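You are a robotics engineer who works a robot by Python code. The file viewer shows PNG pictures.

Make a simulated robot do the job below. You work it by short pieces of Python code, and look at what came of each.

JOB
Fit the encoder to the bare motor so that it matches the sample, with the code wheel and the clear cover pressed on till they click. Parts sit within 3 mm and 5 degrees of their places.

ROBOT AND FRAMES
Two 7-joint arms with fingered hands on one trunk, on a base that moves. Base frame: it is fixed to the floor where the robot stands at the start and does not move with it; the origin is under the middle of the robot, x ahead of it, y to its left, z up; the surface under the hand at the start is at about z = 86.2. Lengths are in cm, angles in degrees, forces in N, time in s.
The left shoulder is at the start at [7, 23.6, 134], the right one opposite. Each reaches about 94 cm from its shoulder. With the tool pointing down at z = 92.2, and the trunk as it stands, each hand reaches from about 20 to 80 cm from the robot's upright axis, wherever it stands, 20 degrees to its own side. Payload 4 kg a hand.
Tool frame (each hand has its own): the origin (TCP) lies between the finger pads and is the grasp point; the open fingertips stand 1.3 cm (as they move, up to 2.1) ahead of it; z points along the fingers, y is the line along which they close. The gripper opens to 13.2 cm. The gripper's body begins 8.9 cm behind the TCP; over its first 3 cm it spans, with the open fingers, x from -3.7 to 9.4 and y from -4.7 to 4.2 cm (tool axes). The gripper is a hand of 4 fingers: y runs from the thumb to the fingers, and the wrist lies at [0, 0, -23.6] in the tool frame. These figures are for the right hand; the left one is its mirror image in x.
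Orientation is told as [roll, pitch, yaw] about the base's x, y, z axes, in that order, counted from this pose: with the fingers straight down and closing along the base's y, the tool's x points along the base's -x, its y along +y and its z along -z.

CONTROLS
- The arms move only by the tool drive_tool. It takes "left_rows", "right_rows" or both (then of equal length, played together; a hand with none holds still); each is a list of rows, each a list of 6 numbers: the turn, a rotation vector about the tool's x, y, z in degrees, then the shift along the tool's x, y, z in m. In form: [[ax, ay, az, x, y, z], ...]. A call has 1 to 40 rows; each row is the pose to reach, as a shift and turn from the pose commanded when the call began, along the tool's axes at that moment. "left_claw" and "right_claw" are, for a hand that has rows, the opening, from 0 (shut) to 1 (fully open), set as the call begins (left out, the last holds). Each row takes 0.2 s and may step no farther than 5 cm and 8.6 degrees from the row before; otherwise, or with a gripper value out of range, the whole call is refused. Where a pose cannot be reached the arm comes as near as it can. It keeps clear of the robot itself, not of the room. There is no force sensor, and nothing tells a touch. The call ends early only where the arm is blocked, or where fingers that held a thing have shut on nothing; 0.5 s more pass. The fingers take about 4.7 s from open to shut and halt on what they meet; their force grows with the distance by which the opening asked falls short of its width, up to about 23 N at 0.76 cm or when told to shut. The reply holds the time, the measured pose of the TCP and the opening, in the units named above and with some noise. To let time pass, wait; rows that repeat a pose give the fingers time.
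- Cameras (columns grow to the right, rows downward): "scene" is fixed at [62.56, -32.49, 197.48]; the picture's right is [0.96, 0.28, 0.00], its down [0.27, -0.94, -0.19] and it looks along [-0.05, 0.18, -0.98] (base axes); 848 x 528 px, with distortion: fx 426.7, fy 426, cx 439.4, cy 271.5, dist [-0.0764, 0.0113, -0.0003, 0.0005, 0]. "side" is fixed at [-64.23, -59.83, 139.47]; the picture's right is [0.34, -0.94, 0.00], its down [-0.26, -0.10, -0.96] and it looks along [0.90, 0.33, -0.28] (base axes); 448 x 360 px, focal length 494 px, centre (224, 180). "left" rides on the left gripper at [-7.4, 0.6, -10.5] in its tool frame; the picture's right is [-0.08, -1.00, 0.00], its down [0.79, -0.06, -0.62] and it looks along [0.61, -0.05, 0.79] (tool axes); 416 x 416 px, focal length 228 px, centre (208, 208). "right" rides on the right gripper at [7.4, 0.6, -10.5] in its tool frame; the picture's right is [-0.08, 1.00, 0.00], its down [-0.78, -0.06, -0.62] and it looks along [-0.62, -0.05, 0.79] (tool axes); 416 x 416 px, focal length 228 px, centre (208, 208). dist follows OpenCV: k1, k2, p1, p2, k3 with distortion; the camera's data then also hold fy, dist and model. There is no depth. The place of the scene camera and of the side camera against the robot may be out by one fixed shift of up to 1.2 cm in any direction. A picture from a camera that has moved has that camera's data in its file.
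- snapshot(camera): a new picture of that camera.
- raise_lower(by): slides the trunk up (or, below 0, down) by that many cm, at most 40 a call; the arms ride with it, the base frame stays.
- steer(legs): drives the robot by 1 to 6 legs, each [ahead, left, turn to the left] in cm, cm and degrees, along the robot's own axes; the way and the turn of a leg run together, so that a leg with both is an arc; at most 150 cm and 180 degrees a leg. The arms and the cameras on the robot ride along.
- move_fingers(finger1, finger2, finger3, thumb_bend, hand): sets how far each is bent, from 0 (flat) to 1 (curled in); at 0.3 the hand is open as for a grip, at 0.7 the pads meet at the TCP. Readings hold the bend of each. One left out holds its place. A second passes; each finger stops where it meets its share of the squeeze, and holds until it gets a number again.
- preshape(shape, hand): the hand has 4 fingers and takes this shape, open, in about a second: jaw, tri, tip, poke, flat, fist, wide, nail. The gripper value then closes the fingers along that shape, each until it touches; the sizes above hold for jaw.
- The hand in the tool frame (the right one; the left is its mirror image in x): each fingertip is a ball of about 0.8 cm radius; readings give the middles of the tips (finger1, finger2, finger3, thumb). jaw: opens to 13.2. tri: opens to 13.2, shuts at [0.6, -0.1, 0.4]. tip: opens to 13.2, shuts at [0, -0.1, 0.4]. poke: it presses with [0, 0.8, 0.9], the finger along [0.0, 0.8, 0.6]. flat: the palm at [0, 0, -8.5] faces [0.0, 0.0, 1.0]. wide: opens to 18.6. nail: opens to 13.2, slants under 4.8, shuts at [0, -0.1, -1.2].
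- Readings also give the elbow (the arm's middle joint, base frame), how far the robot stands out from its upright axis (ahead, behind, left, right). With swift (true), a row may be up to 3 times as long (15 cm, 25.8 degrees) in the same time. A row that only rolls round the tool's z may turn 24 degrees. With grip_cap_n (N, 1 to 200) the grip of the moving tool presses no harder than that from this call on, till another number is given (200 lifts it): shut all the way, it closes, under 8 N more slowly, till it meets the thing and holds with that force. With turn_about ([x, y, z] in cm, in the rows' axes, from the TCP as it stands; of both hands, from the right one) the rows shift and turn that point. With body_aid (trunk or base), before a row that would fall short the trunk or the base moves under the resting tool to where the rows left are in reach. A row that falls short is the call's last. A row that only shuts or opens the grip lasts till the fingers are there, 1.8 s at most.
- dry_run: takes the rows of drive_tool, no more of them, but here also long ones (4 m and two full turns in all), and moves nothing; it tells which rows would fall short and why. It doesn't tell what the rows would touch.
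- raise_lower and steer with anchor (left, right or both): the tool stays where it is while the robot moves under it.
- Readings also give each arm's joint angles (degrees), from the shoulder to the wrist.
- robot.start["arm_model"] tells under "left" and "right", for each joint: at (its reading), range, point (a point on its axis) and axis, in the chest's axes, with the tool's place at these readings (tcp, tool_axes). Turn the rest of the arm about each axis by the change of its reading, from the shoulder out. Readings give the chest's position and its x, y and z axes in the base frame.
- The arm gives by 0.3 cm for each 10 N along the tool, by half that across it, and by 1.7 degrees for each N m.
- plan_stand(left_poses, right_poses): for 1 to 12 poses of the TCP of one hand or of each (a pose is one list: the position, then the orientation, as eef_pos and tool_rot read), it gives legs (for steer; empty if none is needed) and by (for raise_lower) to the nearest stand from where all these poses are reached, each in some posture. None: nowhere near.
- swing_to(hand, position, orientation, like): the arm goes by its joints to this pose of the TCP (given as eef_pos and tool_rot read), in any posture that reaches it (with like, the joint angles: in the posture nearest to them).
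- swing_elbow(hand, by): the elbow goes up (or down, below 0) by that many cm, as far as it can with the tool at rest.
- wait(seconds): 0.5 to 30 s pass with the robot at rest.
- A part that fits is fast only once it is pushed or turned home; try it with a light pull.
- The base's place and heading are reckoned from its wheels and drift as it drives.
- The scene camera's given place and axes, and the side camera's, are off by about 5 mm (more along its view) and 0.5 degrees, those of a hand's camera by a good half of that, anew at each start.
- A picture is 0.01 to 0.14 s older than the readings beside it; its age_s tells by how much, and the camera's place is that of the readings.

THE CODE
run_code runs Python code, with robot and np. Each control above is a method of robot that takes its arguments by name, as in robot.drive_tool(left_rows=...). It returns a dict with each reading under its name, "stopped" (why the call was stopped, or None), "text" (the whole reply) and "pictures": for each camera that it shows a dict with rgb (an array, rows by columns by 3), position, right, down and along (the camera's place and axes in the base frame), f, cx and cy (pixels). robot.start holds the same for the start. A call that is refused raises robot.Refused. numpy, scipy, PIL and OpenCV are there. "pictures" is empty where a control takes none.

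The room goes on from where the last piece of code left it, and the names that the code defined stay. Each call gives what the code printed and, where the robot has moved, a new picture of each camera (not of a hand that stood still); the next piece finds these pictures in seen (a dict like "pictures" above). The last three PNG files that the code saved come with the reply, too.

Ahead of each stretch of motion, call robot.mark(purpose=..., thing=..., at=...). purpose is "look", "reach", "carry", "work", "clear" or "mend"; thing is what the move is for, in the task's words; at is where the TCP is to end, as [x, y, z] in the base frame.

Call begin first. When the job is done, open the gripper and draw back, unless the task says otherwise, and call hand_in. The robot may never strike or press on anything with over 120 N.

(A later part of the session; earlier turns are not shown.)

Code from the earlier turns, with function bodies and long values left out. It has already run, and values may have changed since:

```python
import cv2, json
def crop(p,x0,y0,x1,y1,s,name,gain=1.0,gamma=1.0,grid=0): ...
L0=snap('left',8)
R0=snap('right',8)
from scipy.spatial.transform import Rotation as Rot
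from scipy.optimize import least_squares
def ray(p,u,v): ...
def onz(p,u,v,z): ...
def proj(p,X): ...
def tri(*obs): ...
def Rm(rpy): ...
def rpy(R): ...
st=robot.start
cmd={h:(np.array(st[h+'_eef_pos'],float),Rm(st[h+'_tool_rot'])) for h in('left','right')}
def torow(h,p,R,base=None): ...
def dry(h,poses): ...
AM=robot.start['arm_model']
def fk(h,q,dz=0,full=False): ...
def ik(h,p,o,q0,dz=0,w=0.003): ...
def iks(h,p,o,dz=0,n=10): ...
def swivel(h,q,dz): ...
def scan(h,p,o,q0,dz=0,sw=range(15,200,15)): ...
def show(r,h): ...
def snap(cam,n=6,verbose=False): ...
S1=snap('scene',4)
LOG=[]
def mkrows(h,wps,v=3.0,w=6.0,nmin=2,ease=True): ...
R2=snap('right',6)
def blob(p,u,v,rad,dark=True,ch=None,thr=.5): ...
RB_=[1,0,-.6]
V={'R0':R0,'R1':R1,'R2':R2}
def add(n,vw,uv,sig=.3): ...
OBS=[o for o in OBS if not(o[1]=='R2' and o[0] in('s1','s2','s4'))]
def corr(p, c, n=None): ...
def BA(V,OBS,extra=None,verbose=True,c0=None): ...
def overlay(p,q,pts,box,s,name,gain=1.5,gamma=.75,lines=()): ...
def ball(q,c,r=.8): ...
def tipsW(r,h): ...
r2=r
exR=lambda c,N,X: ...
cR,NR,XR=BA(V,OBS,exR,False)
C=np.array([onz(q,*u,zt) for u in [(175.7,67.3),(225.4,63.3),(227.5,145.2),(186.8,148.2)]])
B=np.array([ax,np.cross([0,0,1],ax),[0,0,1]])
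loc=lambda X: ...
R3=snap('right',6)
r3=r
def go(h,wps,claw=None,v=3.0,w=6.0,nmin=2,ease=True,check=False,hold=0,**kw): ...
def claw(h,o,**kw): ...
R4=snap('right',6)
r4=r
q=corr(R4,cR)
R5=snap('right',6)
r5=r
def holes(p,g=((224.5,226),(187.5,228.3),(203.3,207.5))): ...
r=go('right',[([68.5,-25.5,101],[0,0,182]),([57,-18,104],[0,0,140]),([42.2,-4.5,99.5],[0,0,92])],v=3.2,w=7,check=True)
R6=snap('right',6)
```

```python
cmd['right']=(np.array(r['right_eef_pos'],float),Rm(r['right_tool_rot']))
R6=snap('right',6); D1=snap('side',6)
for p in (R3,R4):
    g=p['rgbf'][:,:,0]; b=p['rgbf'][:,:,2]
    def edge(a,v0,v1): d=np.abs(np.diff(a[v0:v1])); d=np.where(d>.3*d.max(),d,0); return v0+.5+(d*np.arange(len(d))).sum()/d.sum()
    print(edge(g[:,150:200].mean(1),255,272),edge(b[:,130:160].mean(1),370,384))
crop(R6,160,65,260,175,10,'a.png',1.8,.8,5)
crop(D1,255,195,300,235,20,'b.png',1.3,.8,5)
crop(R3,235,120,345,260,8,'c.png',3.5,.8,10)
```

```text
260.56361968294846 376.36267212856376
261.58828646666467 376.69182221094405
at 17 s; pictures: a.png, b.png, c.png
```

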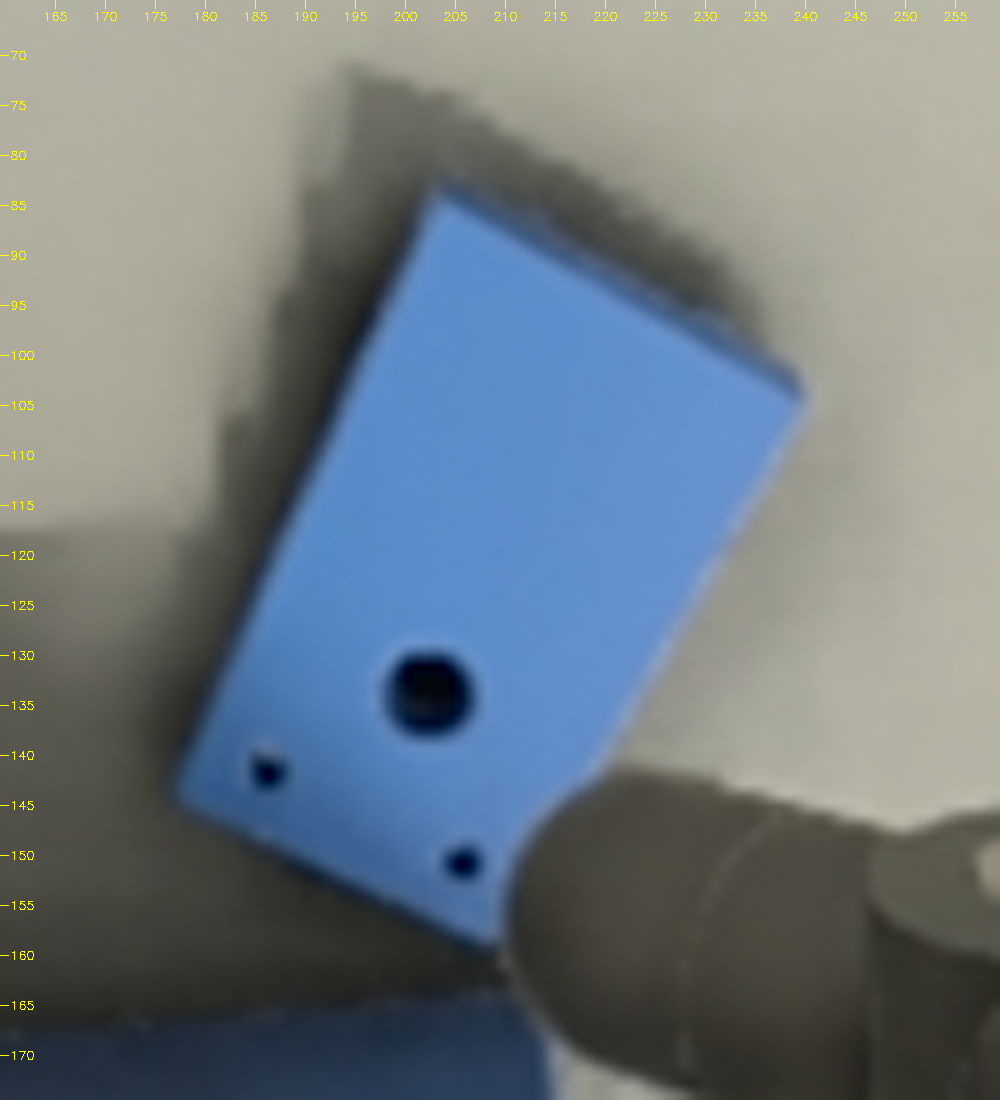

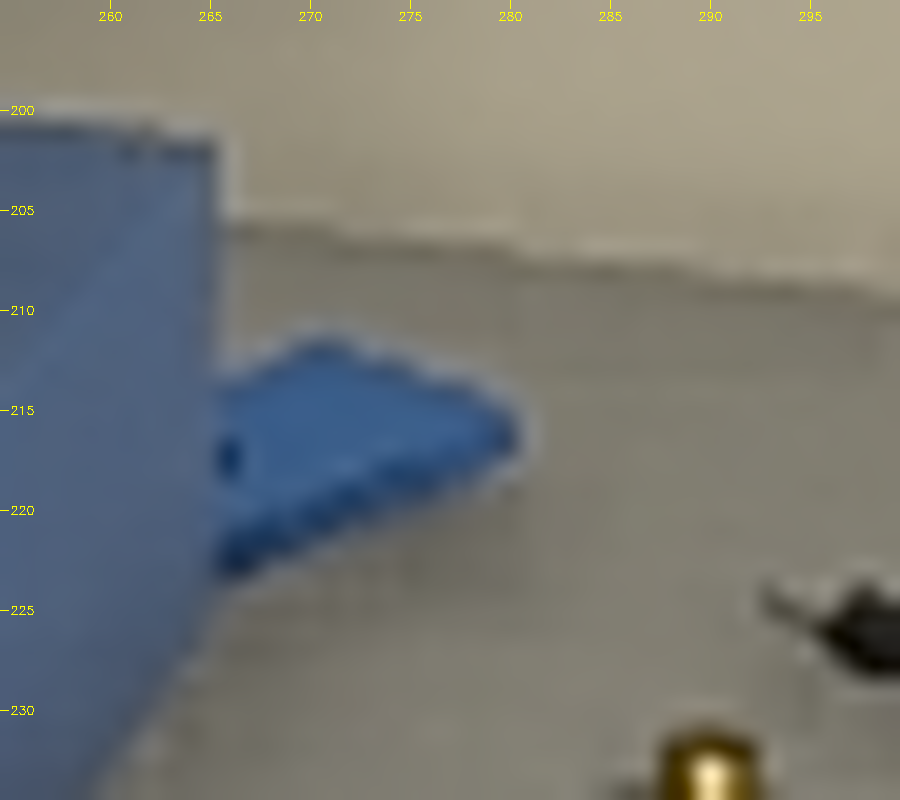

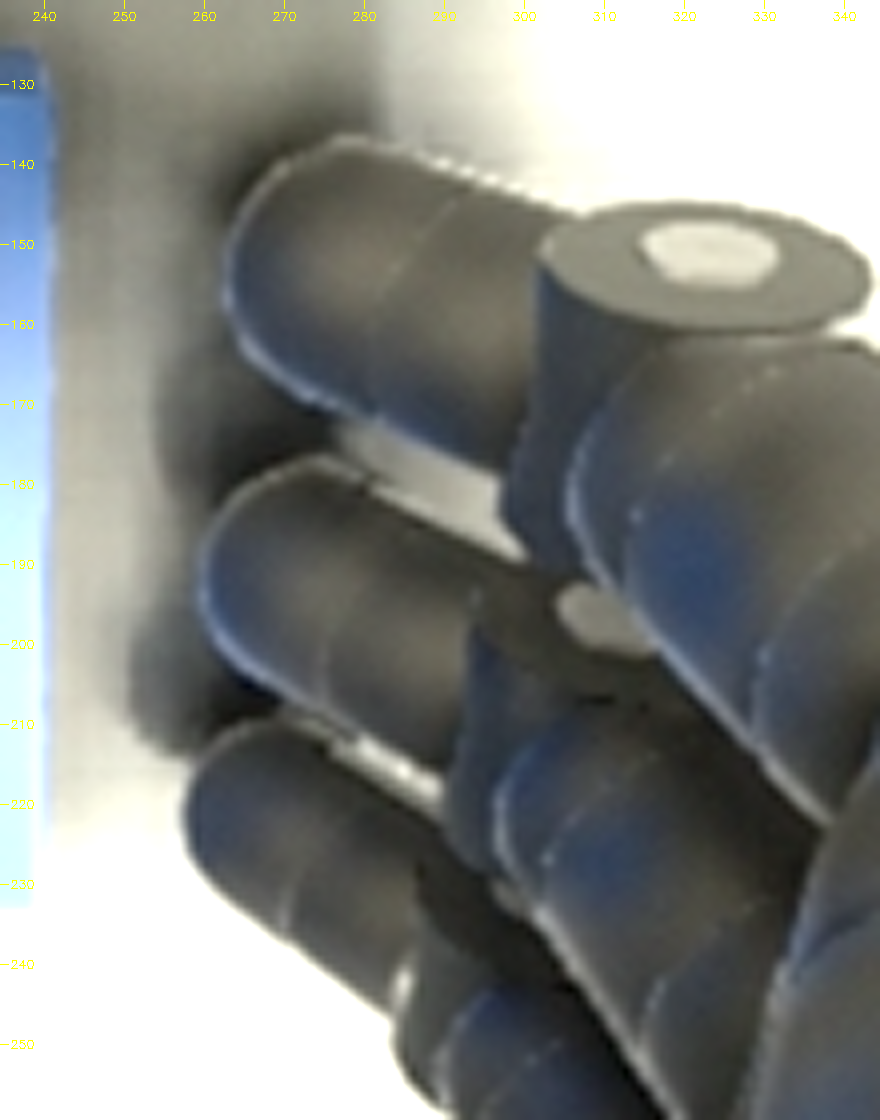

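```python
V['R6']=R6
OBS+= [('s3','R6',blob(R6,208.6,208.5,5,False,RB_,.35),.4),('s4','R6',blob(R6,97,215.5,5,False,RB_,.35),.4),('s1','R6',(215.9,276.7),.5),('p1','R6',(212.1,318.2),.5)]
print(OBS[-4:])
cR,NR,XR=BA(V,OBS,exR,False); print(cR,NR['R6'],NR['R3'])
def fitpose(q,P,U,p0,e0,extra=None,sig=.3):
    P=np.array(P,float);U=np.array(U,float)
    def f(x):
        R=Rot.from_euler('xyz',x[3:],degrees=True).as_matrix()
        r=((proj(q,P@R.T+x[:3])-U)/sig).ravel()
        return np.r_[r,extra(x,R)] if extra else r
    s=least_squares(f,np.r_[p0,e0]); sd=np.sqrt(np.diag(np.linalg.pinv(s.jac.T@s.jac)))
    print('pose',s.x,'+-',sd,'rms px',round(np.sqrt(np.mean(s.fun[:U.size]**2))*sig,2)); return s.x
q=corr(R6,cR,NR['R6'])
Pm=[[0,0,0],[-1.625,1.22,0],[-1.625,-1.22,0],[4.5,2,0],[4.5,-2,0],[-2.4,2,0]]
U=[blob(R6,202.4,134,7,True,[0,0,1]),blob(R6,186.2,141.7,3.5,True,[0,0,1]),blob(R6,205.7,150.7,3.3,True,[0,0,1]),(202.8,83.9),(240.3,104.9),(176.5,144.4)]
PF=fitpose(q,Pm,U,[68,-26,87.2],[0,-4,-28],lambda x,R:[x[3]/.1,((R@[-2.4,0,0])[2]+x[2]-86.97)/.03])
# rail height from R2 and R3
q2,q3=corr(R2,cR,NR['R2']),corr(R3,cR,NR['R3'])
for h_ in (.3,.4,.5): print(h_,proj(q3,XR['hC']+np.array([[4.5,1.15,h_],[4.5,.84,h_]])@B))
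```

```text
[('s3', 'R6', (np.float64(209.04), np.float64(208.44)), 0.4), ('s4', 'R6', (np.float64(96.99), np.float64(215.81)), 0.4), ('s1', 'R6', (215.9, 276.7), 0.5), ('p1', 'R6', (212.1, 318.2), 0.5)]
[ 0.11 -0.26  0.11 -0.07 -0.06 -0.11] [-0.03 -0.04  0.02 -0.02  0.04  0.06] [ 0.01 -0.   -0.02 -0.   -0.   -0.  ]
pose [ 67.09 -24.86  87.28  -0.01  -7.3  -29.91] +- [0.02 0.01 0.05 0.1  0.86 0.25] rms px 0.26
0.3 [[175.24 137.91]
 [181.68 137.44]]
0.4 [[175.   138.71]
 [181.49 138.24]]
0.5 [[174.76 139.52]
 [181.29 139.05]]
at 17 s; pictures: none, as the robot has not moved
```

```python
def frame(z,x):
    z=np.array(z,float); z/=np.linalg.norm(z); x=np.array(x,float); x-=z*(x@z); x/=np.linalg.norm(x); return np.array([x,np.cross(z,x),z]).T
H=np.array([60,-2,104.])
for nm,x in [('cam up',[0,0,1]),('cam +x',[1,0,0]),('cam -x',[-1,0,0])]:
    print('right',nm); iks('right',H,rpy(frame([0,1,0],x)),0,10)
    print('left',nm); iks('left',H,rpy(frame([0,-1,0],-np.array(x))),0,12)
print('place left'); 
for yaw in (2,182): print(yaw); iks('left',[42,6.6,95],[0,0,yaw],0,12)
```

```text
right cam up
solution.py:74: UserWarning: Gimbal lock detected. Setting third angle to zero since it is not possible to uniquely determine all angles.
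    [ 51.  35. -65.  68. -36.  54. 125.] elbow [ 31. -41. 116.] margin 47.0
    [  74.   30. -129.   63.   55.   49. -170.] elbow [ 36. -39. 123.] margin 2.0
left cam up
    [ 48.  28. -55.  65. -47.  47. 117.] elbow [ 32.  38. 114.] margin 37.0
    [  75.   26. -130.   63.   54.   45. -172.] elbow [ 38.  37. 124.] margin 0.0
right cam +x
    [  60.   38.  -90.   72.   -0.   57. -120.] elbow [ 32. -43. 120.] margin 52.0
    [  74.   29. -132.   61.   60.   47.  -77.] elbow [ 37. -38. 124.] margin 15.0
left cam +x
    [  62.   34.  -95.   71.    6.   53. -115.] elbow [ 34.  41. 120.] margin 52.0
right cam -x
    [ 55.  37. -77.  71. -19.  56.  47.] elbow [ 32. -42. 118.] margin 59.0
    [ 46.  28. -47.  61. -61.  47.  17.] elbow [ 31. -38. 114.] margin 23.0
left cam -x
    [ 53.  33. -71.  70. -27.  51.  42.] elbow [ 32.  40. 116.] margin 56.0
    [ 63.  34. -95.  71.   7.  53.  66.] elbow [ 34.  41. 120.] margin 52.0
place left
2
    [ 102.   18. -119.  115.  -62.    0.  -84.] elbow [ 41.  31. 140.] margin 22.0
182
    [ 102.   18. -119.  115.  -62.    0.   96.] elbow [ 41.  32. 139.] margin 22.0
at 17 s; pictures: none, as the robot has not moved
```

```python
import warnings; warnings.filterwarnings('ignore')
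crop(S1,0,60,400,240,3,'a.png',1.3,.8,20)
crop(L0,130,180,260,350,5,'b.png',1.3,.8,20)
print('wall base',onz(S1,290,163,0),onz(S1,20,102,0),onz(S1,330,172,0), onz(L0,181,260,0),onz(L0,181,330,0))
def simswing(h,q0,q1,n=11):
    q0=np.array(q0,float)
    for t in np.linspace(0,1,n):
        p,T,pts=fk(h,q0+(q1-q0)*t,0,True); print('  ',round(t,2),p.round(),T[:,2],'el',pts[3].round(),'wr',pts[5].round())
RLh=frame([0,-1,0],[0,0,-1]); RRh=frame([0,1,0],[1,0,0])
for tgt in ([60,5,108],[60,5,116]):
    q1,e=ik('left',np.array(tgt,float),rpy(RLh),[48,28,-55,65,-47,47,117]); print(q1,e); simswing('left',AM['left']['at'],q1)
r_=dry('left',[([60,5,108],rpy(RLh))])
r_=dry('left',[([62,20,118],[0,0,-80]),([60,5,108],rpy(RLh))])
r_=dry('right',[([68.6,-25.7,95],[0,0,150]),([68.6,-25.7,87.6],[0,0,150]),([68.6,-25.7,102],[0,0,150]),([60,-4,103],rpy(RRh))])
```

```text
wall base [-35.61  35.9    0.  ] [-200.48   30.6     0.  ] [-14.36  36.77   0.  ] [-96.7   37.06   0.  ] [-237.05   36.58    0.  ]
[ 49.23  37.34 -54.15  71.01 -48.49  51.56 121.38] 5.783011581005821e-05
   0.0 [ 62.  25. 123.] [ 0.  0. -1.] el [ 34.  14. 154.] wr [ 62.  25. 147.]
   0.1 [ 62.  46. 124.] [-0.    0.33 -0.94] el [ 37.  18. 151.] wr [ 62.  38. 146.]
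   0.2 [ 55.  64. 130.] [-0.16  0.65 -0.74] el [ 39.  22. 148.] wr [ 58.  49. 147.]
   0.3 [ 45.  76. 142.] [-0.38  0.84 -0.38] el [ 40.  25. 144.] wr [ 54.  56. 151.]
   0.4 [ 39.  77. 158.] [-0.56  0.83  0.09] el [ 41.  28. 140.] wr [ 52.  58. 156.]
   0.5 [ 38.  69. 174.] [-0.58  0.59  0.56] el [ 41.  31. 136.] wr [ 52.  55. 160.]
   0.6 [ 46.  53. 182.] [-0.43  0.19  0.88] el [ 40.  33. 132.] wr [ 56.  48. 161.]
   0.7 [ 58.  34. 178.] [-0.18 -0.26  0.95] el [ 39.  36. 128.] wr [ 62.  40. 155.]
   0.8 [ 67.  18. 161.] [ 0.05 -0.66  0.75] el [ 37.  38. 124.] wr [ 66.  33. 143.]
   0.9 [ 69.   7. 135.] [ 0.13 -0.92  0.38] el [ 34.  40. 120.] wr [ 66.  29. 126.]
   1.0 [ 60.   5. 108.] [ 0. -1.  0.] el [ 30.  43. 116.] wr [ 60.  29. 108.]
[ 50.38  39.83 -46.36  80.21 -50.37  46.52 130.56] 8.92100785543017e-05
   0.0 [ 62.  25. 123.] [ 0.  0. -1.] el [ 34.  14. 154.] wr [ 62.  25. 147.]
   0.1 [ 61.  45. 123.] [-0.    0.31 -0.95] el [ 37.  18. 151.] wr [ 61.  38. 146.]
   0.2 [ 54.  64. 128.] [-0.16  0.62 -0.77] el [ 39.  22. 148.] wr [ 58.  50. 146.]
   0.3 [ 43.  77. 139.] [-0.39  0.81 -0.43] el [ 40.  26. 144.] wr [ 53.  57. 150.]
   0.4 [ 35.  79. 156.] [-0.58  0.81  0.03] el [ 41.  29. 140.] wr [ 49.  60. 155.]
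   0.5 [ 33.  72. 172.] [-0.63  0.6   0.5 ] el [ 41.  32. 136.] wr [ 48.  58. 160.]
   0.6 [ 39.  57. 182.] [-0.5   0.21  0.84] el [ 40.  35. 132.] wr [ 51.  52. 162.]
   0.7 [ 51.  38. 181.] [-0.25 -0.24  0.94] el [ 39.  37. 128.] wr [ 57.  43. 159.]
   0.8 [ 62.  20. 167.] [ 0.   -0.65  0.76] el [ 37.  39. 124.] wr [ 62.  36. 149.]
   0.9 [ 66.   9. 143.] [ 0.11 -0.91  0.39] el [ 34.  42. 121.] wr [ 64.  30. 134.]
   1.0 [ 60.   5. 116.] [ 0. -1.  0.] el [ 30.  44. 118.] wr [ 60.  29. 116.]
left left hand would fall short: row 1 (row 1: joint 3, 5 at its end (1 is at the shoulder); short by 10.1 cm and 49.0 degrees; another posture of the arm reaches the last pose; with body_aid the robot looks for a place from which the rows are in reach)
left fingertips at the last pose, as now bent (base frame): [[67.1, 4.6, 110.4], [67.1, 4.6, 108.1], [67.2, 4.6, 105.8], [52.1, 4.7, 108.1]]
left left hand would fall short: row 1, 2 (row 1: the arm would meet the robot's body; short by 4.7 cm and 55.0 degrees; another posture of the arm reaches the last pose; with body_aid the robot looks for a place from which the rows are in reach)
left fingertips at the last pose, as now bent (base frame): [[67.1, 4.6, 110.4], [67.1, 4.6, 108.1], [67.2, 4.6, 105.8], [52.1, 4.7, 108.1]]
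right every row is in reach
right fingertips at the last pose, as now bent (base frame): [[62.4, -3.5, 102.0], [60.1, -3.5, 102.0], [57.8, -3.5, 102.0], [60.1, -3.6, 104.2]]
at 17 s; pictures: scene, side, a.png, b.png
```

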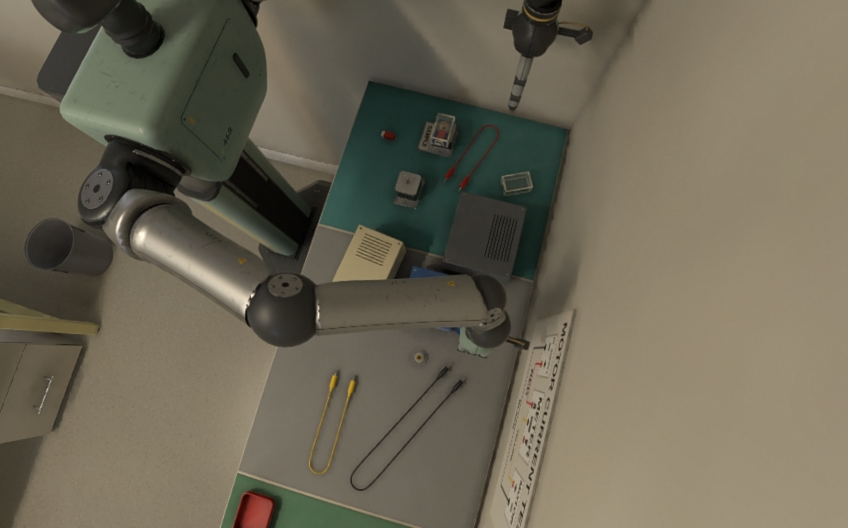

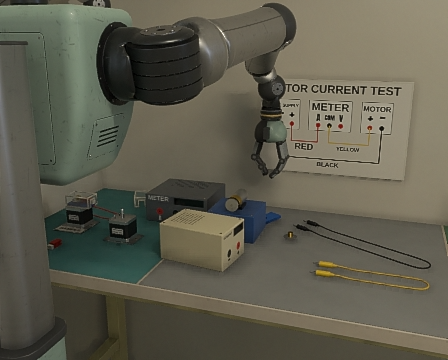

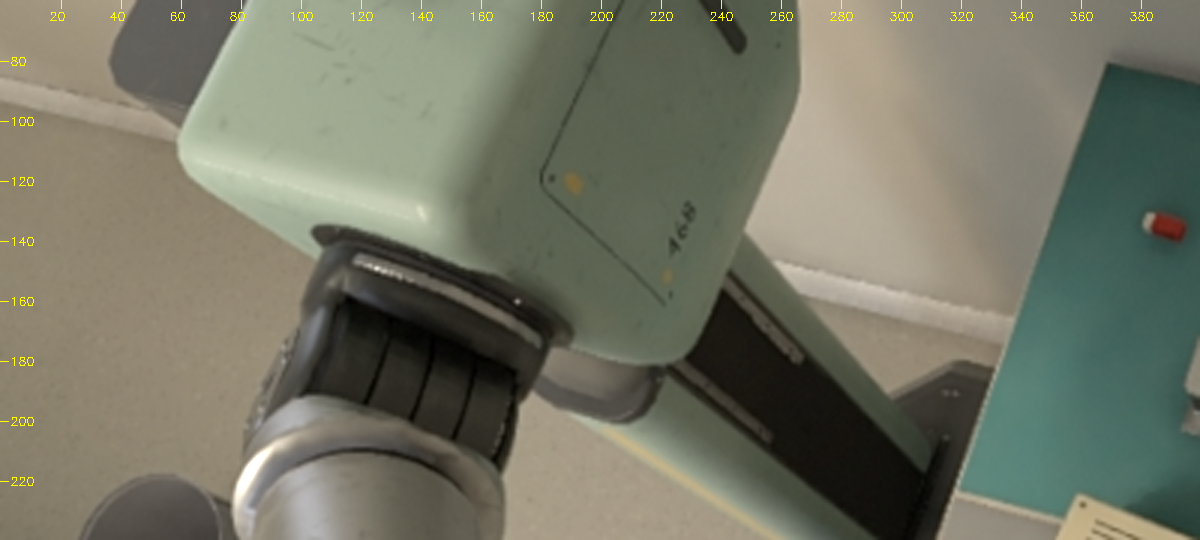

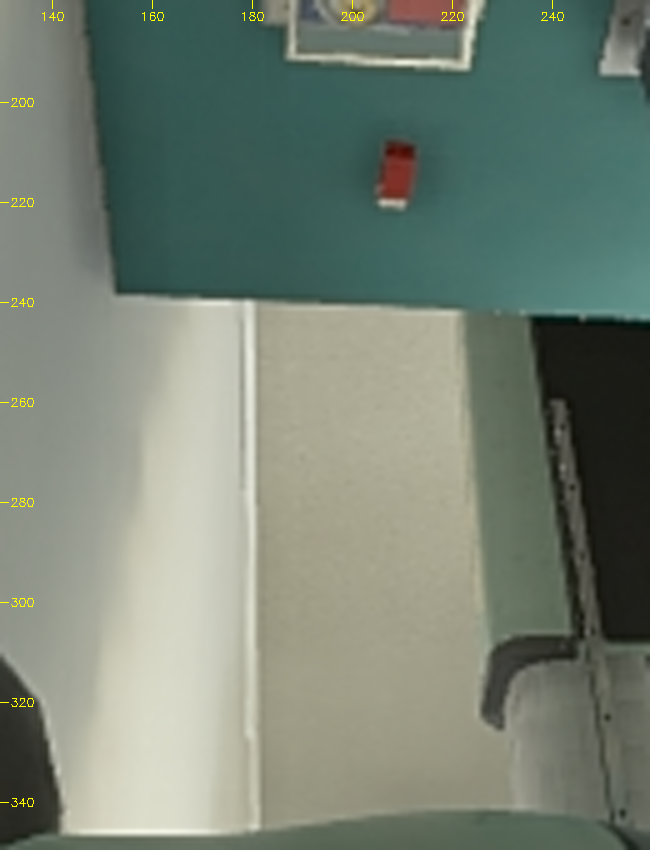

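```python
RRh=frame([0,1,0],[0,0,-1])
r_=dry('left',[([60,22,113],[0,0,0]),([60,22,113],[0,0,90]),([60,22,113],[0,0,179]),([62,25,123],[0,0,179])])
r_=dry('right',[([68.6,-25.7,95],[0,0,150]),([68.6,-25.7,87.6],[0,0,150]),([68.6,-25.7,102],[0,0,150]),([63,0,106],[45,0,0]if 0 else rpy(frame([0,1,-1],[0,-1,-1]))),([60,21.5,109.4],rpy(RRh)),([52,5,106],rpy(frame([0,1,-1],[0,-1,-1]))),([42.2,-4.5,99.5],[0,0,92]),([42,6,94],[0,0,92])])
a=np.radians(PF[5]); ex=np.array([np.cos(a),np.sin(a),0]); G=PF[:3]+1.87*ex
Rg=frame(np.array([0,0,-1])+np.tan(np.radians(1))*ex,ex); G=G+Rg[:,1]*0.15; G[2]=87.72; print(G,rpy(Rg))
robot.mark(purpose='mend',thing='encoder base plate',at=G.round(1).tolist())
r=go('right',[([G[0]+.3,G[1],96],Rg),([G[0],G[1],89.5],Rg)],claw=5.8,v=1.6,w=5,check=True)
R7=snap('right',6); q=corr(R7,cR)
Rp=Rot.from_euler('xyz',PF[3:],degrees=True).as_matrix()
PC=np.array([[4.5,2,0],[4.5,-2,0],[-2.4,-2,0],[-2.4,2,0],[4.5,2,0]])
overlay(R7,q,np.array(Pm[:3])@Rp.T+PF[:3],(100,80,320,260),6,'a.png',2.2,.7,[PC@Rp.T+PF[:3],(PC[:2]-[0,0,.8])@Rp.T+PF[:3]])
```

```text
left left hand would fall short: row 1, 2, 3, 4 (row 1: the arm would meet the robot's body; short by 6.8 cm and 0.0 degrees; another posture of the arm reaches the last pose; with body_aid the robot looks for a place from which the rows are in reach)
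left fingertips at the last pose, as now bent (base frame): [[59.3, 17.7, 122.6], [61.6, 17.7, 122.6], [63.9, 17.7, 122.6], [61.9, 32.7, 122.7]]
right every row is in reach
right fingertips at the last pose, as now bent (base frame): [[41.3, 3.7, 93.4], [41.2, 6.0, 93.4], [41.1, 8.3, 93.4], [43.4, 6.1, 93.5]]
[ 68.64 -25.92  87.72] [  0.     1.   150.09]
cmd [ 68.64 -25.92  89.5 ] [  0.     1.   150.09] 13 rows
t 19.6 stopped None | [68.73, -25.84, 89.61] [-0.2, 1.0, 150.0] open 5.73 
 q [88.8, 16.3, -125.5, 45.3, -61.2, 22.4, -114.4] tips [[2.33, 3.74, 0.5], [0.08, 3.75, 0.52], [-2.35, 3.56, 0.5], [-0.07, -3.79, 0.41]] chest [0.65, -0.05, 134.08]
{"right joints allow a turn about the tool's z of": [330.0, -70.0]}
at 20 s; pictures: scene, right, side, a.png
```

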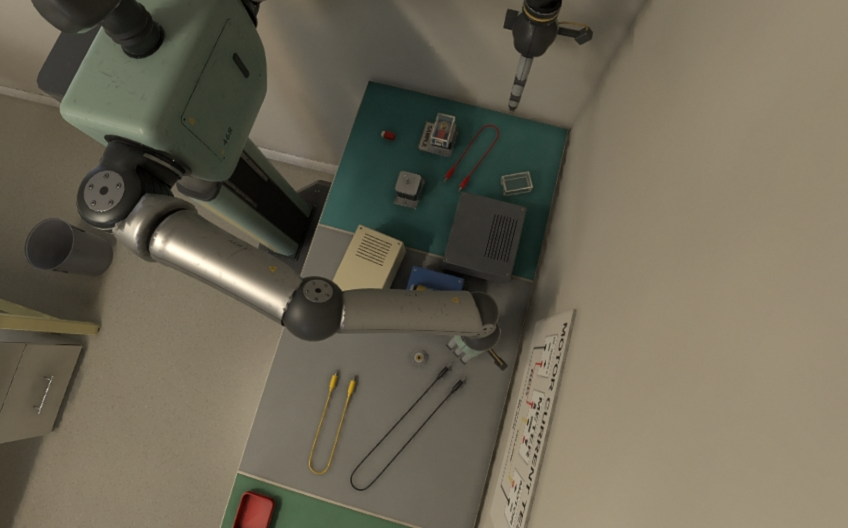

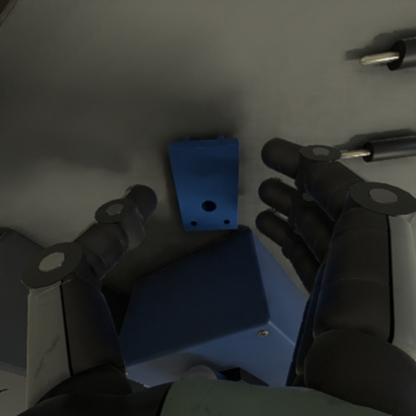

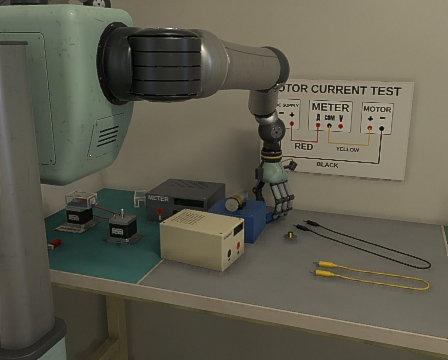

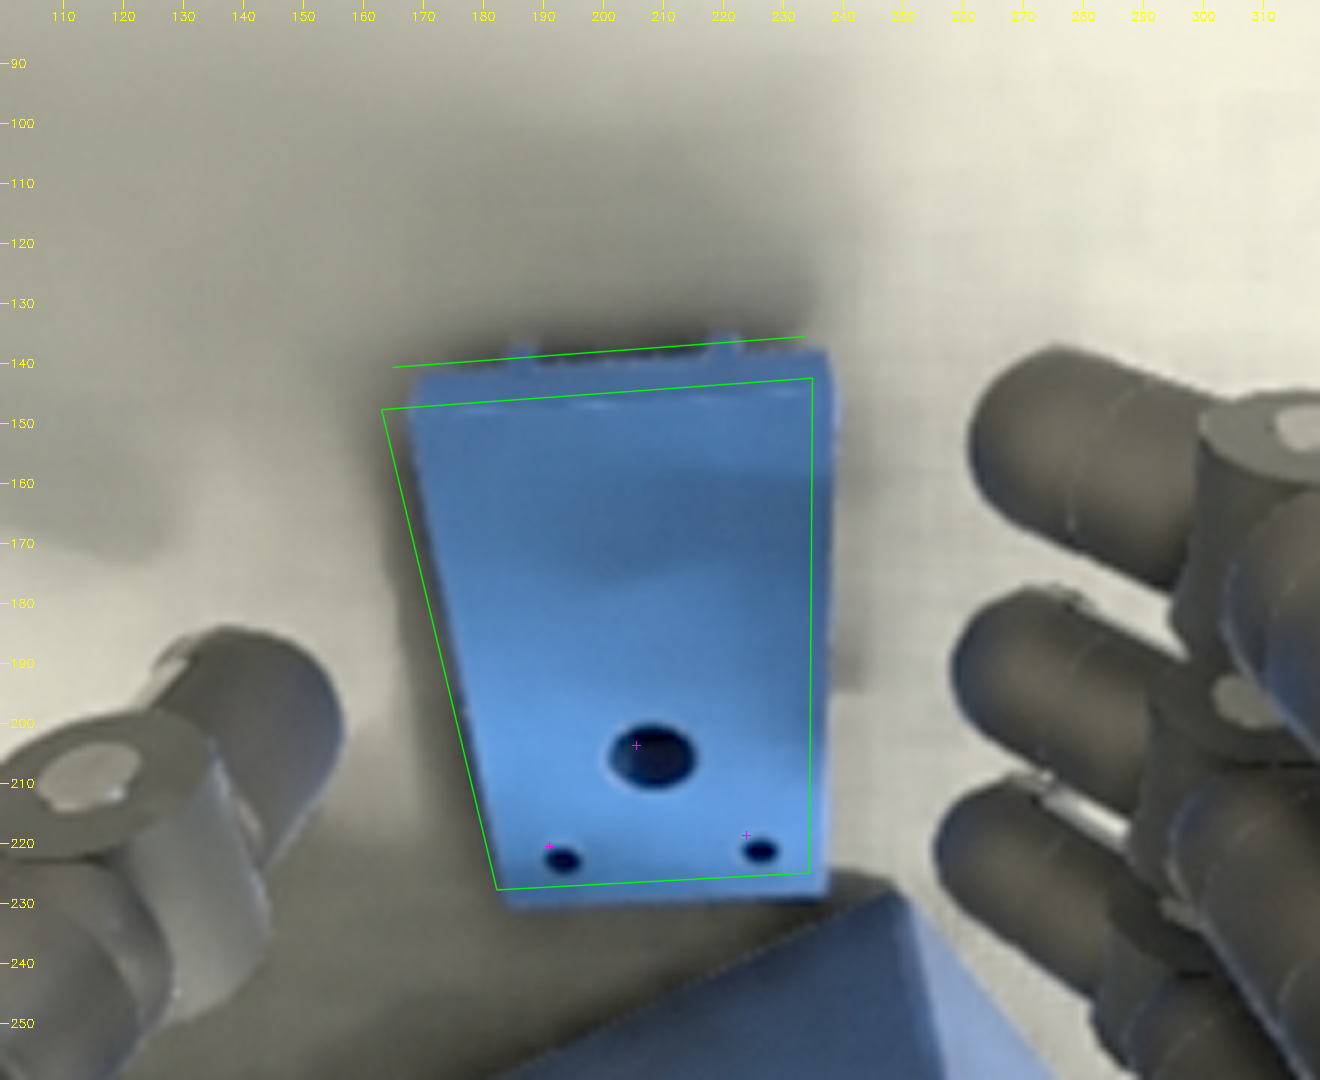

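```python
U=[blob(R7,208.2,205.6,10,True,[0,0,1]),blob(R7,193,222.7,4.5,True,[0,0,1]),blob(R7,226,221.3,4.5,True,[0,0,1]),(167.4,148.6),(238.8,144.5),(183.6,230.8),(237.4,228.4)]
PF2=fitpose(q,Pm+[[-2.4,-2,0]],U,PF[:3],PF[3:],lambda x,R:[x[3]/.1,((R@[-2.4,0,0])[2]+x[2]-86.97)/.1])
def dry(h,poses,quiet=True):
    rows=[torow(h,p,o if np.ndim(o)==2 else Rm(o)) for p,o in poses]
    r=robot.dry_run(**{h+'_rows':rows}); print(h,np.round(poses[-1][0],1),r['text'].split('\n')[0][:200]); return r
for p in ([62.6,24.4,123],[62.6,24.4,118],[62.6,24.4,113],[66,24,113],[68,22,112],[64,26,113]):
    dry('left',[(p,[0,0,0]),(p,[0,0,90]),(p,[0,0,179.5])])
    dry('right',[([68.6,-25.7,102],[0,0,150]),([63,0,108],frame([0,1,-1],[0,-1,-1])),(np.array(p)-[0,.5,4],RRh)])
```

```text
pose [ 66.89 -24.95  87.4   -0.01  -5.24 -30.47] +- [0.02 0.02 0.04 0.1  0.35 0.13] rms px 0.34
left [ 62.6  24.4 123. ] every row is in reach
right [ 62.6  23.9 119. ] every row is in reach
left [ 62.6  24.4 118. ] every row is in reach
right [ 62.6  23.9 114. ] every row is in reach
left [ 62.6  24.4 113. ] every row is in reach
right [ 62.6  23.9 109. ] every row is in reach
left [ 66  24 113] every row is in reach
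right [ 66.   23.5 109. ] every row is in reach
left [ 68  22 112] every row is in reach
right [ 68.   21.5 108. ] every row is in reach
left [ 64  26 113] every row is in reach
right [ 64.   25.5 109. ] every row is in reach
at 20 s; pictures: scene, side
```

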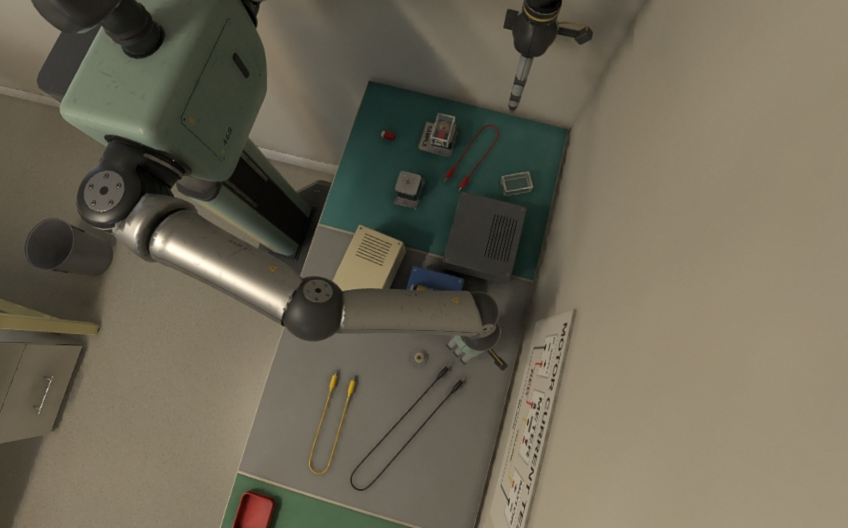

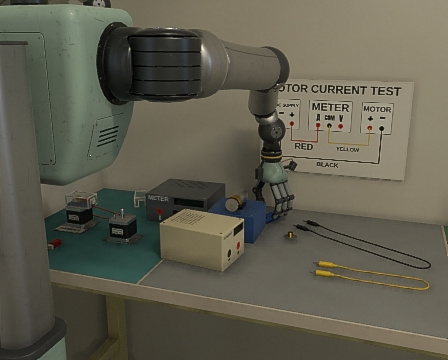

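```python
Rg=Rm([0,1,149.6])
r=go('right',[([68.41,-26.15,87.52],Rg)],v=.8,ease=False)
R8a=snap('right',3)
r=claw('right',0,grip_cap_n=7)
R8=snap('right',4)
crop(R8,100,100,320,280,6,'a.png',2.2,.7,10)
```

```text
cmd [ 68.41 -26.15  87.52] [  0.    1.  149.6] 3 rows
t 20.5 stopped None | [68.62, -26.18, 87.69] [-0.2, 0.9, 149.4] open 5.73 
 q [86.6, 15.4, -126.1, 42.8, -59.8, 22.8, -114.5] tips [[2.33, 3.74, 0.5], [0.08, 3.75, 0.52], [-2.3, 3.66, 0.51], [-0.07, -3.79, 0.41]] chest [0.64, -0.04, 134.09]
{"right joints allow a turn about the tool's z of": [330.0, -70.0]}
t 22.3 stopped None | [68.6, -26.16, 87.68] [-0.1, 0.9, 149.5] open 3.56 
 q [86.6, 15.3, -126.3, 42.6, -59.8, 23.0, -114.6] tips [[2.3, 2.66, 0.58], [0.04, 2.69, 0.47], [-2.29, 2.84, 0.56], [0.01, -2.73, 0.39]] chest [0.61, -0.02, 134.08]
{"right joints allow a turn about the tool's z of": [330.0, -70.0]}
at 22 s; pictures: scene, right, side, a.png
```

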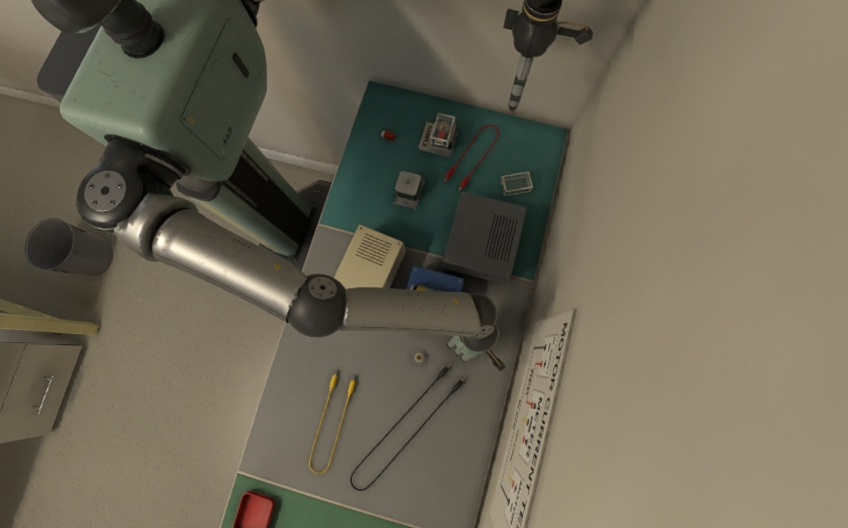

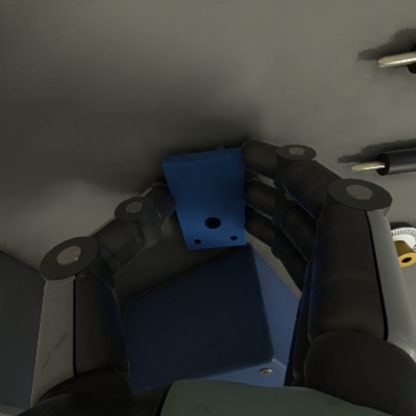

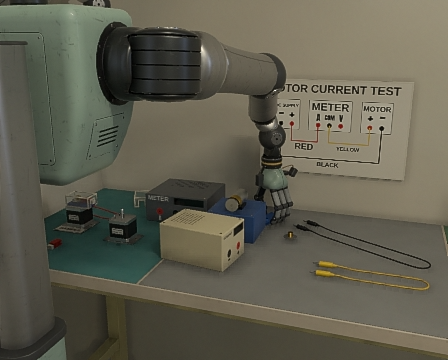

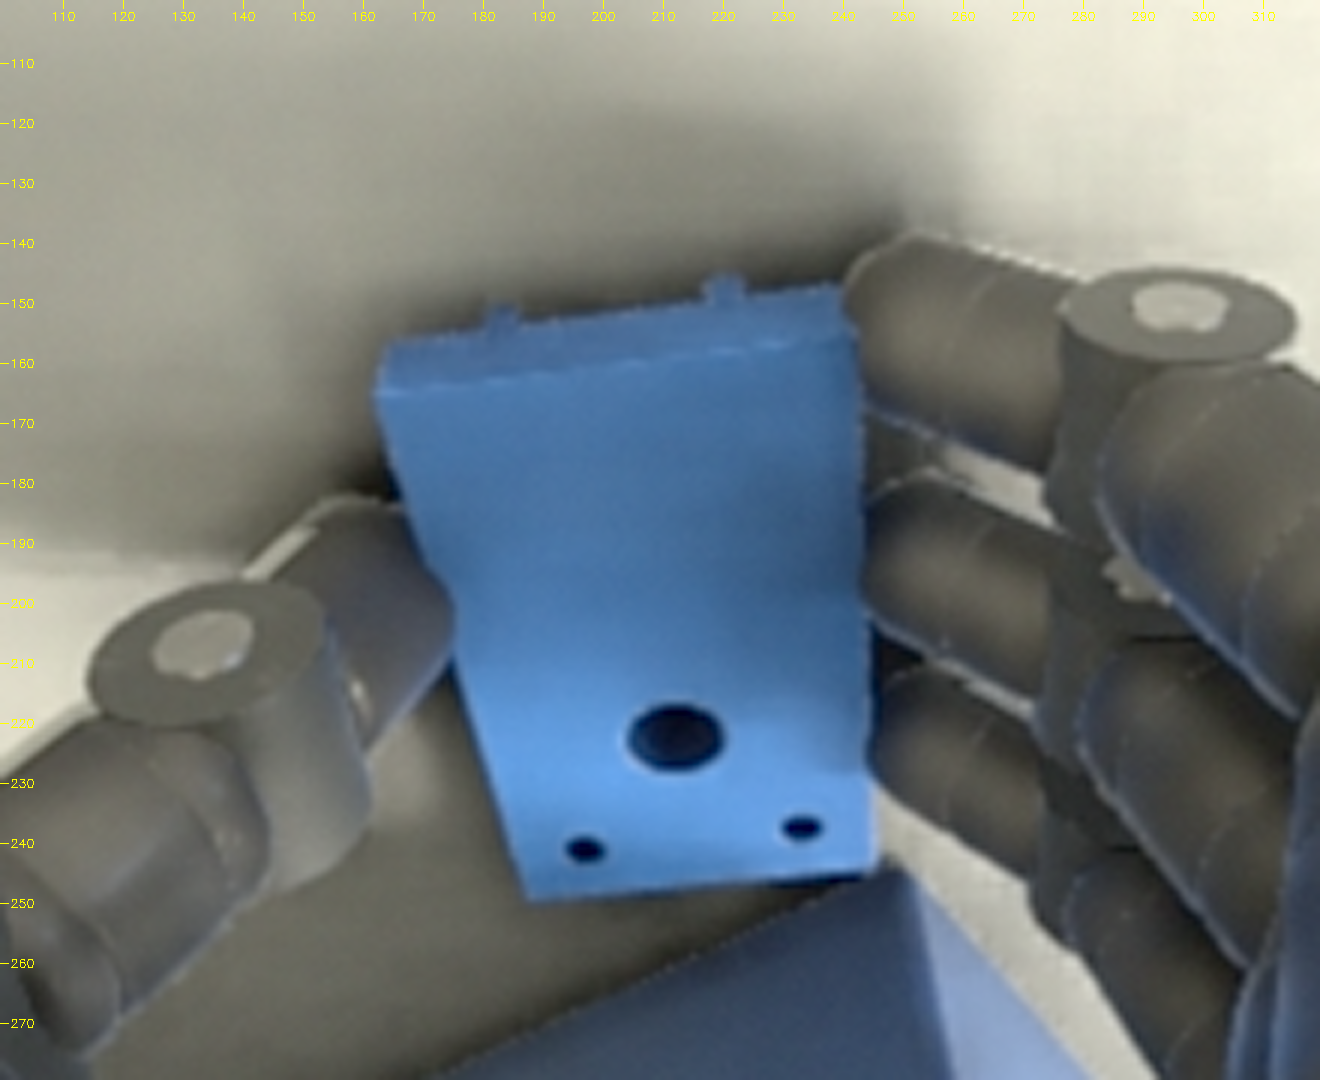

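```python
def camtool(p,r,h,c):
    q=corr(p,c); T=Rm(r[h+'_tool_rot']); o=np.array(r[h+'_eef_pos'])
    return dict(position=T.T@(q['position']-o),right=T.T@q['right'],down=T.T@q['down'],along=T.T@q['along'],f=q['f'],cx=q['cx'],cy=q['cy'])
cs=[camtool(p,rr,'right',cR) for p,rr in [(R0,st),(R2,r2),(R3,r3),(R4,r4),(R5,r5)]]
CT={k:np.mean([c[k] for c in cs],0) for k in cs[0]}; print(CT)
def edgepts(p,q,a,b,n=12,w=2.5,ch=(-1,0,1),t0=.1,t1=.9):
    # subpixel strongest edge near the projected segment a-b
    g=(p['rgbf']@np.array(ch,np.float32)).astype(np.float32); A,Bb=proj(q,np.array([a,b])); d=(Bb-A)/np.linalg.norm(Bb-A); nn=np.array([-d[1],d[0]]); out=[]
    s=np.arange(-w,w+.01,.1)
    for t in np.linspace(t0,t1,n):
        c=A+(Bb-A)*t; pr=0
        for k in(-1,0,1):
            X=(c+k*d)[None]+s[:,None]*nn; pr=pr+cv2.remap(g,X[None,:,0].astype(np.float32),X[None,:,1].astype(np.float32),cv2.INTER_LINEAR)[0]
        dd=np.abs(np.convolve(np.diff(pr),np.ones(5),'same')); dd=np.clip(dd-.5*dd.max(),0,None)
        out.append(c+nn*((dd*(s[1:]-.05)).sum()/(dd.sum()+1e-9)))
    return np.array(out)
def E(x): return Rot.from_euler('xyz',x[3:6],degrees=True).as_matrix()
def fitedges(p,q,segs,pts,x0,extra=None,it=2,ch=(-1,0,1),w=2.5,sig=.4,pr=True):
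    x=np.array(x0,float)
    for i in range(it):
        W=lambda P,x:np.array(P,float)@E(x).T+x[:3]
        ed=[edgepts(p,q,*W(s,x),ch=ch,w=w) for s in segs]
        def f(x):
            r=[]
            for s,e in zip(segs,ed):
                A,Bb=proj(q,W(s,x)); d=(Bb-A)/np.linalg.norm(Bb-A); r.append((e-A)@[-d[1],d[0]]/sig/2)
            for P,u in pts: r.append((proj(q,W(P,x))[0]-u)/.25)
            if extra: r.append(extra(x))
            return np.concatenate(r)
        s_=least_squares(f,x,loss='soft_l1',f_scale=.6); x=s_.x
    if pr: print('pose',x,'+-',np.sqrt(np.diag(np.linalg.pinv(s_.jac.T@s_.jac))),'cost',round(s_.cost,1))
    return x
SEG=[[[4.5,2,-.8],[4.5,-2,-.8]],[[-2.4,2,0],[-2.4,-2,0]],[[4.5,2,0],[2.2,2,0]],[[.8,2,0],[-2.4,2,0]],[[4.5,-2,0],[-2.4,-2,0]]]
def flatfit(p,x0):
    pts=[(P,blob(p,*proj(CT,np.array(P)@E(x0).T+x0[:3])[0],4.8,True,[0,0,1])) for P in Pm[1:3]]
    return fitedges(p,CT,SEG,pts,x0)
x8=fitpose(CT,Pm+[[-2.4,-2,0]],[(212,222.3),(197,241),(233,237.3),(162,165),(242.6,156),(187.5,249.8),(246,244.2)],[-2,0,.3],[180,5,0])
x8=flatfit(R8,x8)
r=go('right',[([68.41,-26.15,89.1],Rg)],v=.6,ease=False)
R9=snap('right',4); x9=flatfit(R9,x8)
r=robot.wait(seconds=2.5); show(r,'right')
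R9=snap('right',4); x9=flatfit(R9,x9)
overlay(R9,CT,r['right_fingertips'],(100,100,320,280),6,'a.png',2.2,.7,[np.array(s)@E(x9).T+x9[:3] for s in SEG])
```

```text
{'position': array([  7.58,   0.7 , -10.34]), 'right': array([-0.08,  1.  ,  0.  ]), 'down': array([-0.78, -0.06, -0.62]), 'along': array([-0.62, -0.05,  0.79]), 'f': np.float64(227.8), 'cx': np.float64(207.5), 'cy': np.float64(207.5)}
pose [ -1.96   0.24   0.23 180.13   4.54  -2.97] +- [0.03 0.01 0.03 0.39 0.28 0.13] rms px 0.43
pose [ -1.9    0.23   0.16 180.71   4.08  -3.1 ] +- [0.03 0.01 0.04 1.01 0.41 0.21] cost 6.0
cmd [ 68.41 -26.15  89.1 ] [  0.    1.  149.6] 3 rows
t 23.2 stopped None | [68.56, -26.22, 89.15] [-0.3, 1.0, 149.4] open 3.52 
 q [88.4, 16.6, -125.5, 45.2, -60.9, 22.2, -114.2] tips [[2.3, 2.66, 0.58], [0.04, 2.69, 0.47], [-2.29, 2.84, 0.56], [-0.01, -2.62, 0.4]] chest [0.64, -0.04, 134.08]
{"right joints allow a turn about the tool's z of": [330.0, -70.0]}
pose [ -1.93   0.22   0.2  180.62   3.51  -3.03] +- [0.03 0.01 0.04 0.97 0.44 0.22] cost 6.2
t 25.7 stopped None | [68.58, -26.15, 89.07] [-0.3, 0.9, 149.4] open 3.52 
 q [88.4, 16.6, -125.5, 45.2, -60.9, 22.3, -114.2] tips [[2.3, 2.66, 0.58], [0.04, 2.69, 0.47], [-2.29, 2.84, 0.56], [-0.01, -2.62, 0.4]] chest [0.66, -0.05, 134.08]
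pose [ -1.93   0.22   0.2  180.58   3.57  -3.04] +- [0.03 0.01 0.04 0.97 0.44 0.22] cost 6.3
at 26 s; pictures: scene, right, side, a.png
```

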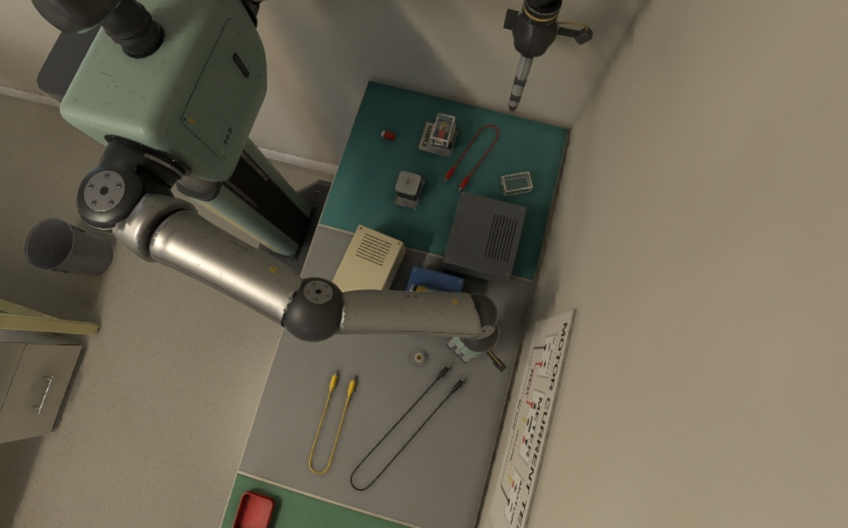

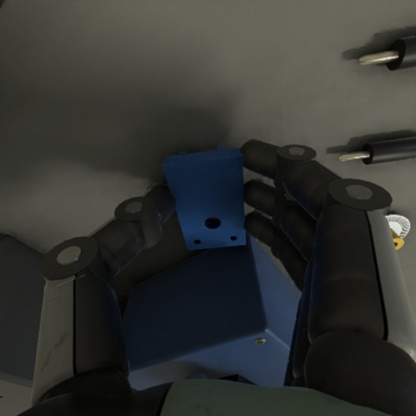

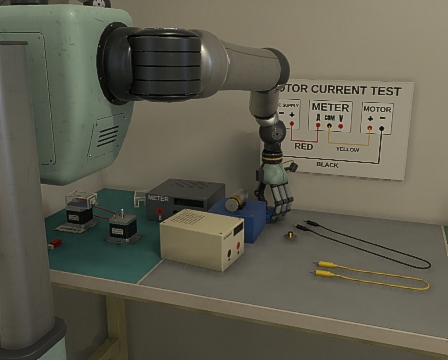

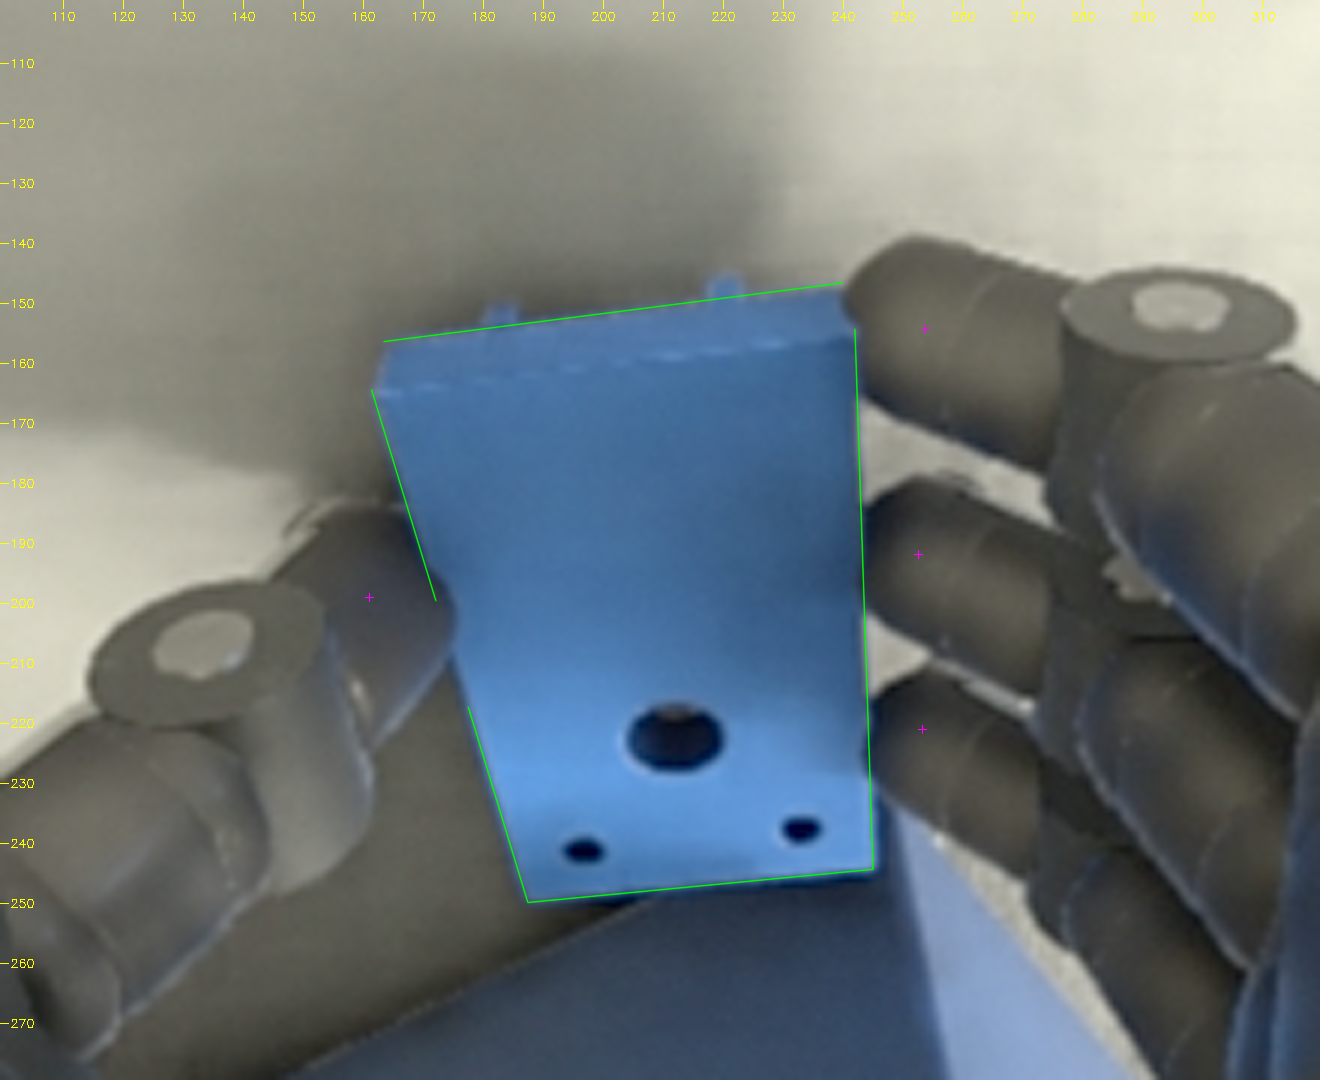

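```python
def toolfor(xin,Pw,Rw):
    # tool pose that puts a part held at xin (tool frame) at world pose Pw,Rw
    T=Rw@E(xin).T; return np.array(Pw)-T@xin[:3],T
RPh=frame([0,-1,0],[0,0,-1]); PPh=np.array([63,23.95,111.33])
ph,Th=toolfor(x9,PPh,RPh); print(ph,rpy(Th))
robot.mark(purpose='mend',thing='encoder base plate',at=ph.round(1).tolist())
r=go('right',[([68.8,-25.8,102],[0,0,140]),([65,-6,109],Rot.from_euler('x',25,degrees=True).as_matrix()@Rm([0,0,100])),(ph,Th)],v=2.2,w=5,check=True)
R10=snap('right',4); x10=flatfit(R10,x9); r10=r; L2=snap('left',4)
crop(L2,140,40,300,220,6,'a.png',1.6,.8,10)
```

```text
[ 63.12  23.88 109.38] [139.65 -85.32 -48.97]
cmd [ 63.12  23.88 109.38] [139.65 -85.32 -48.97] 32 rows
t 33.2 stopped None | [63.37, 23.94, 109.41] [139.4, -85.5, -48.7] open 3.54 
 q [59.2, 3.5, -70.4, 50.3, -23.2, 43.3, -42.5] tips [[2.26, 2.46, 0.49], [0.04, 2.69, 0.47], [-2.29, 2.84, 0.56], [-0.02, -2.78, 0.4]] chest [0.61, 0.19, 134.08]
{"right joints allow a turn about the tool's z of": [260.0, -210.0]}
pose [ -2.04   0.21   0.34 180.19   4.18  -3.26] +- [0.03 0.01 0.04 0.65 0.42 0.21] cost 5.0
at 33 s; pictures: scene, right, side, a.png
```

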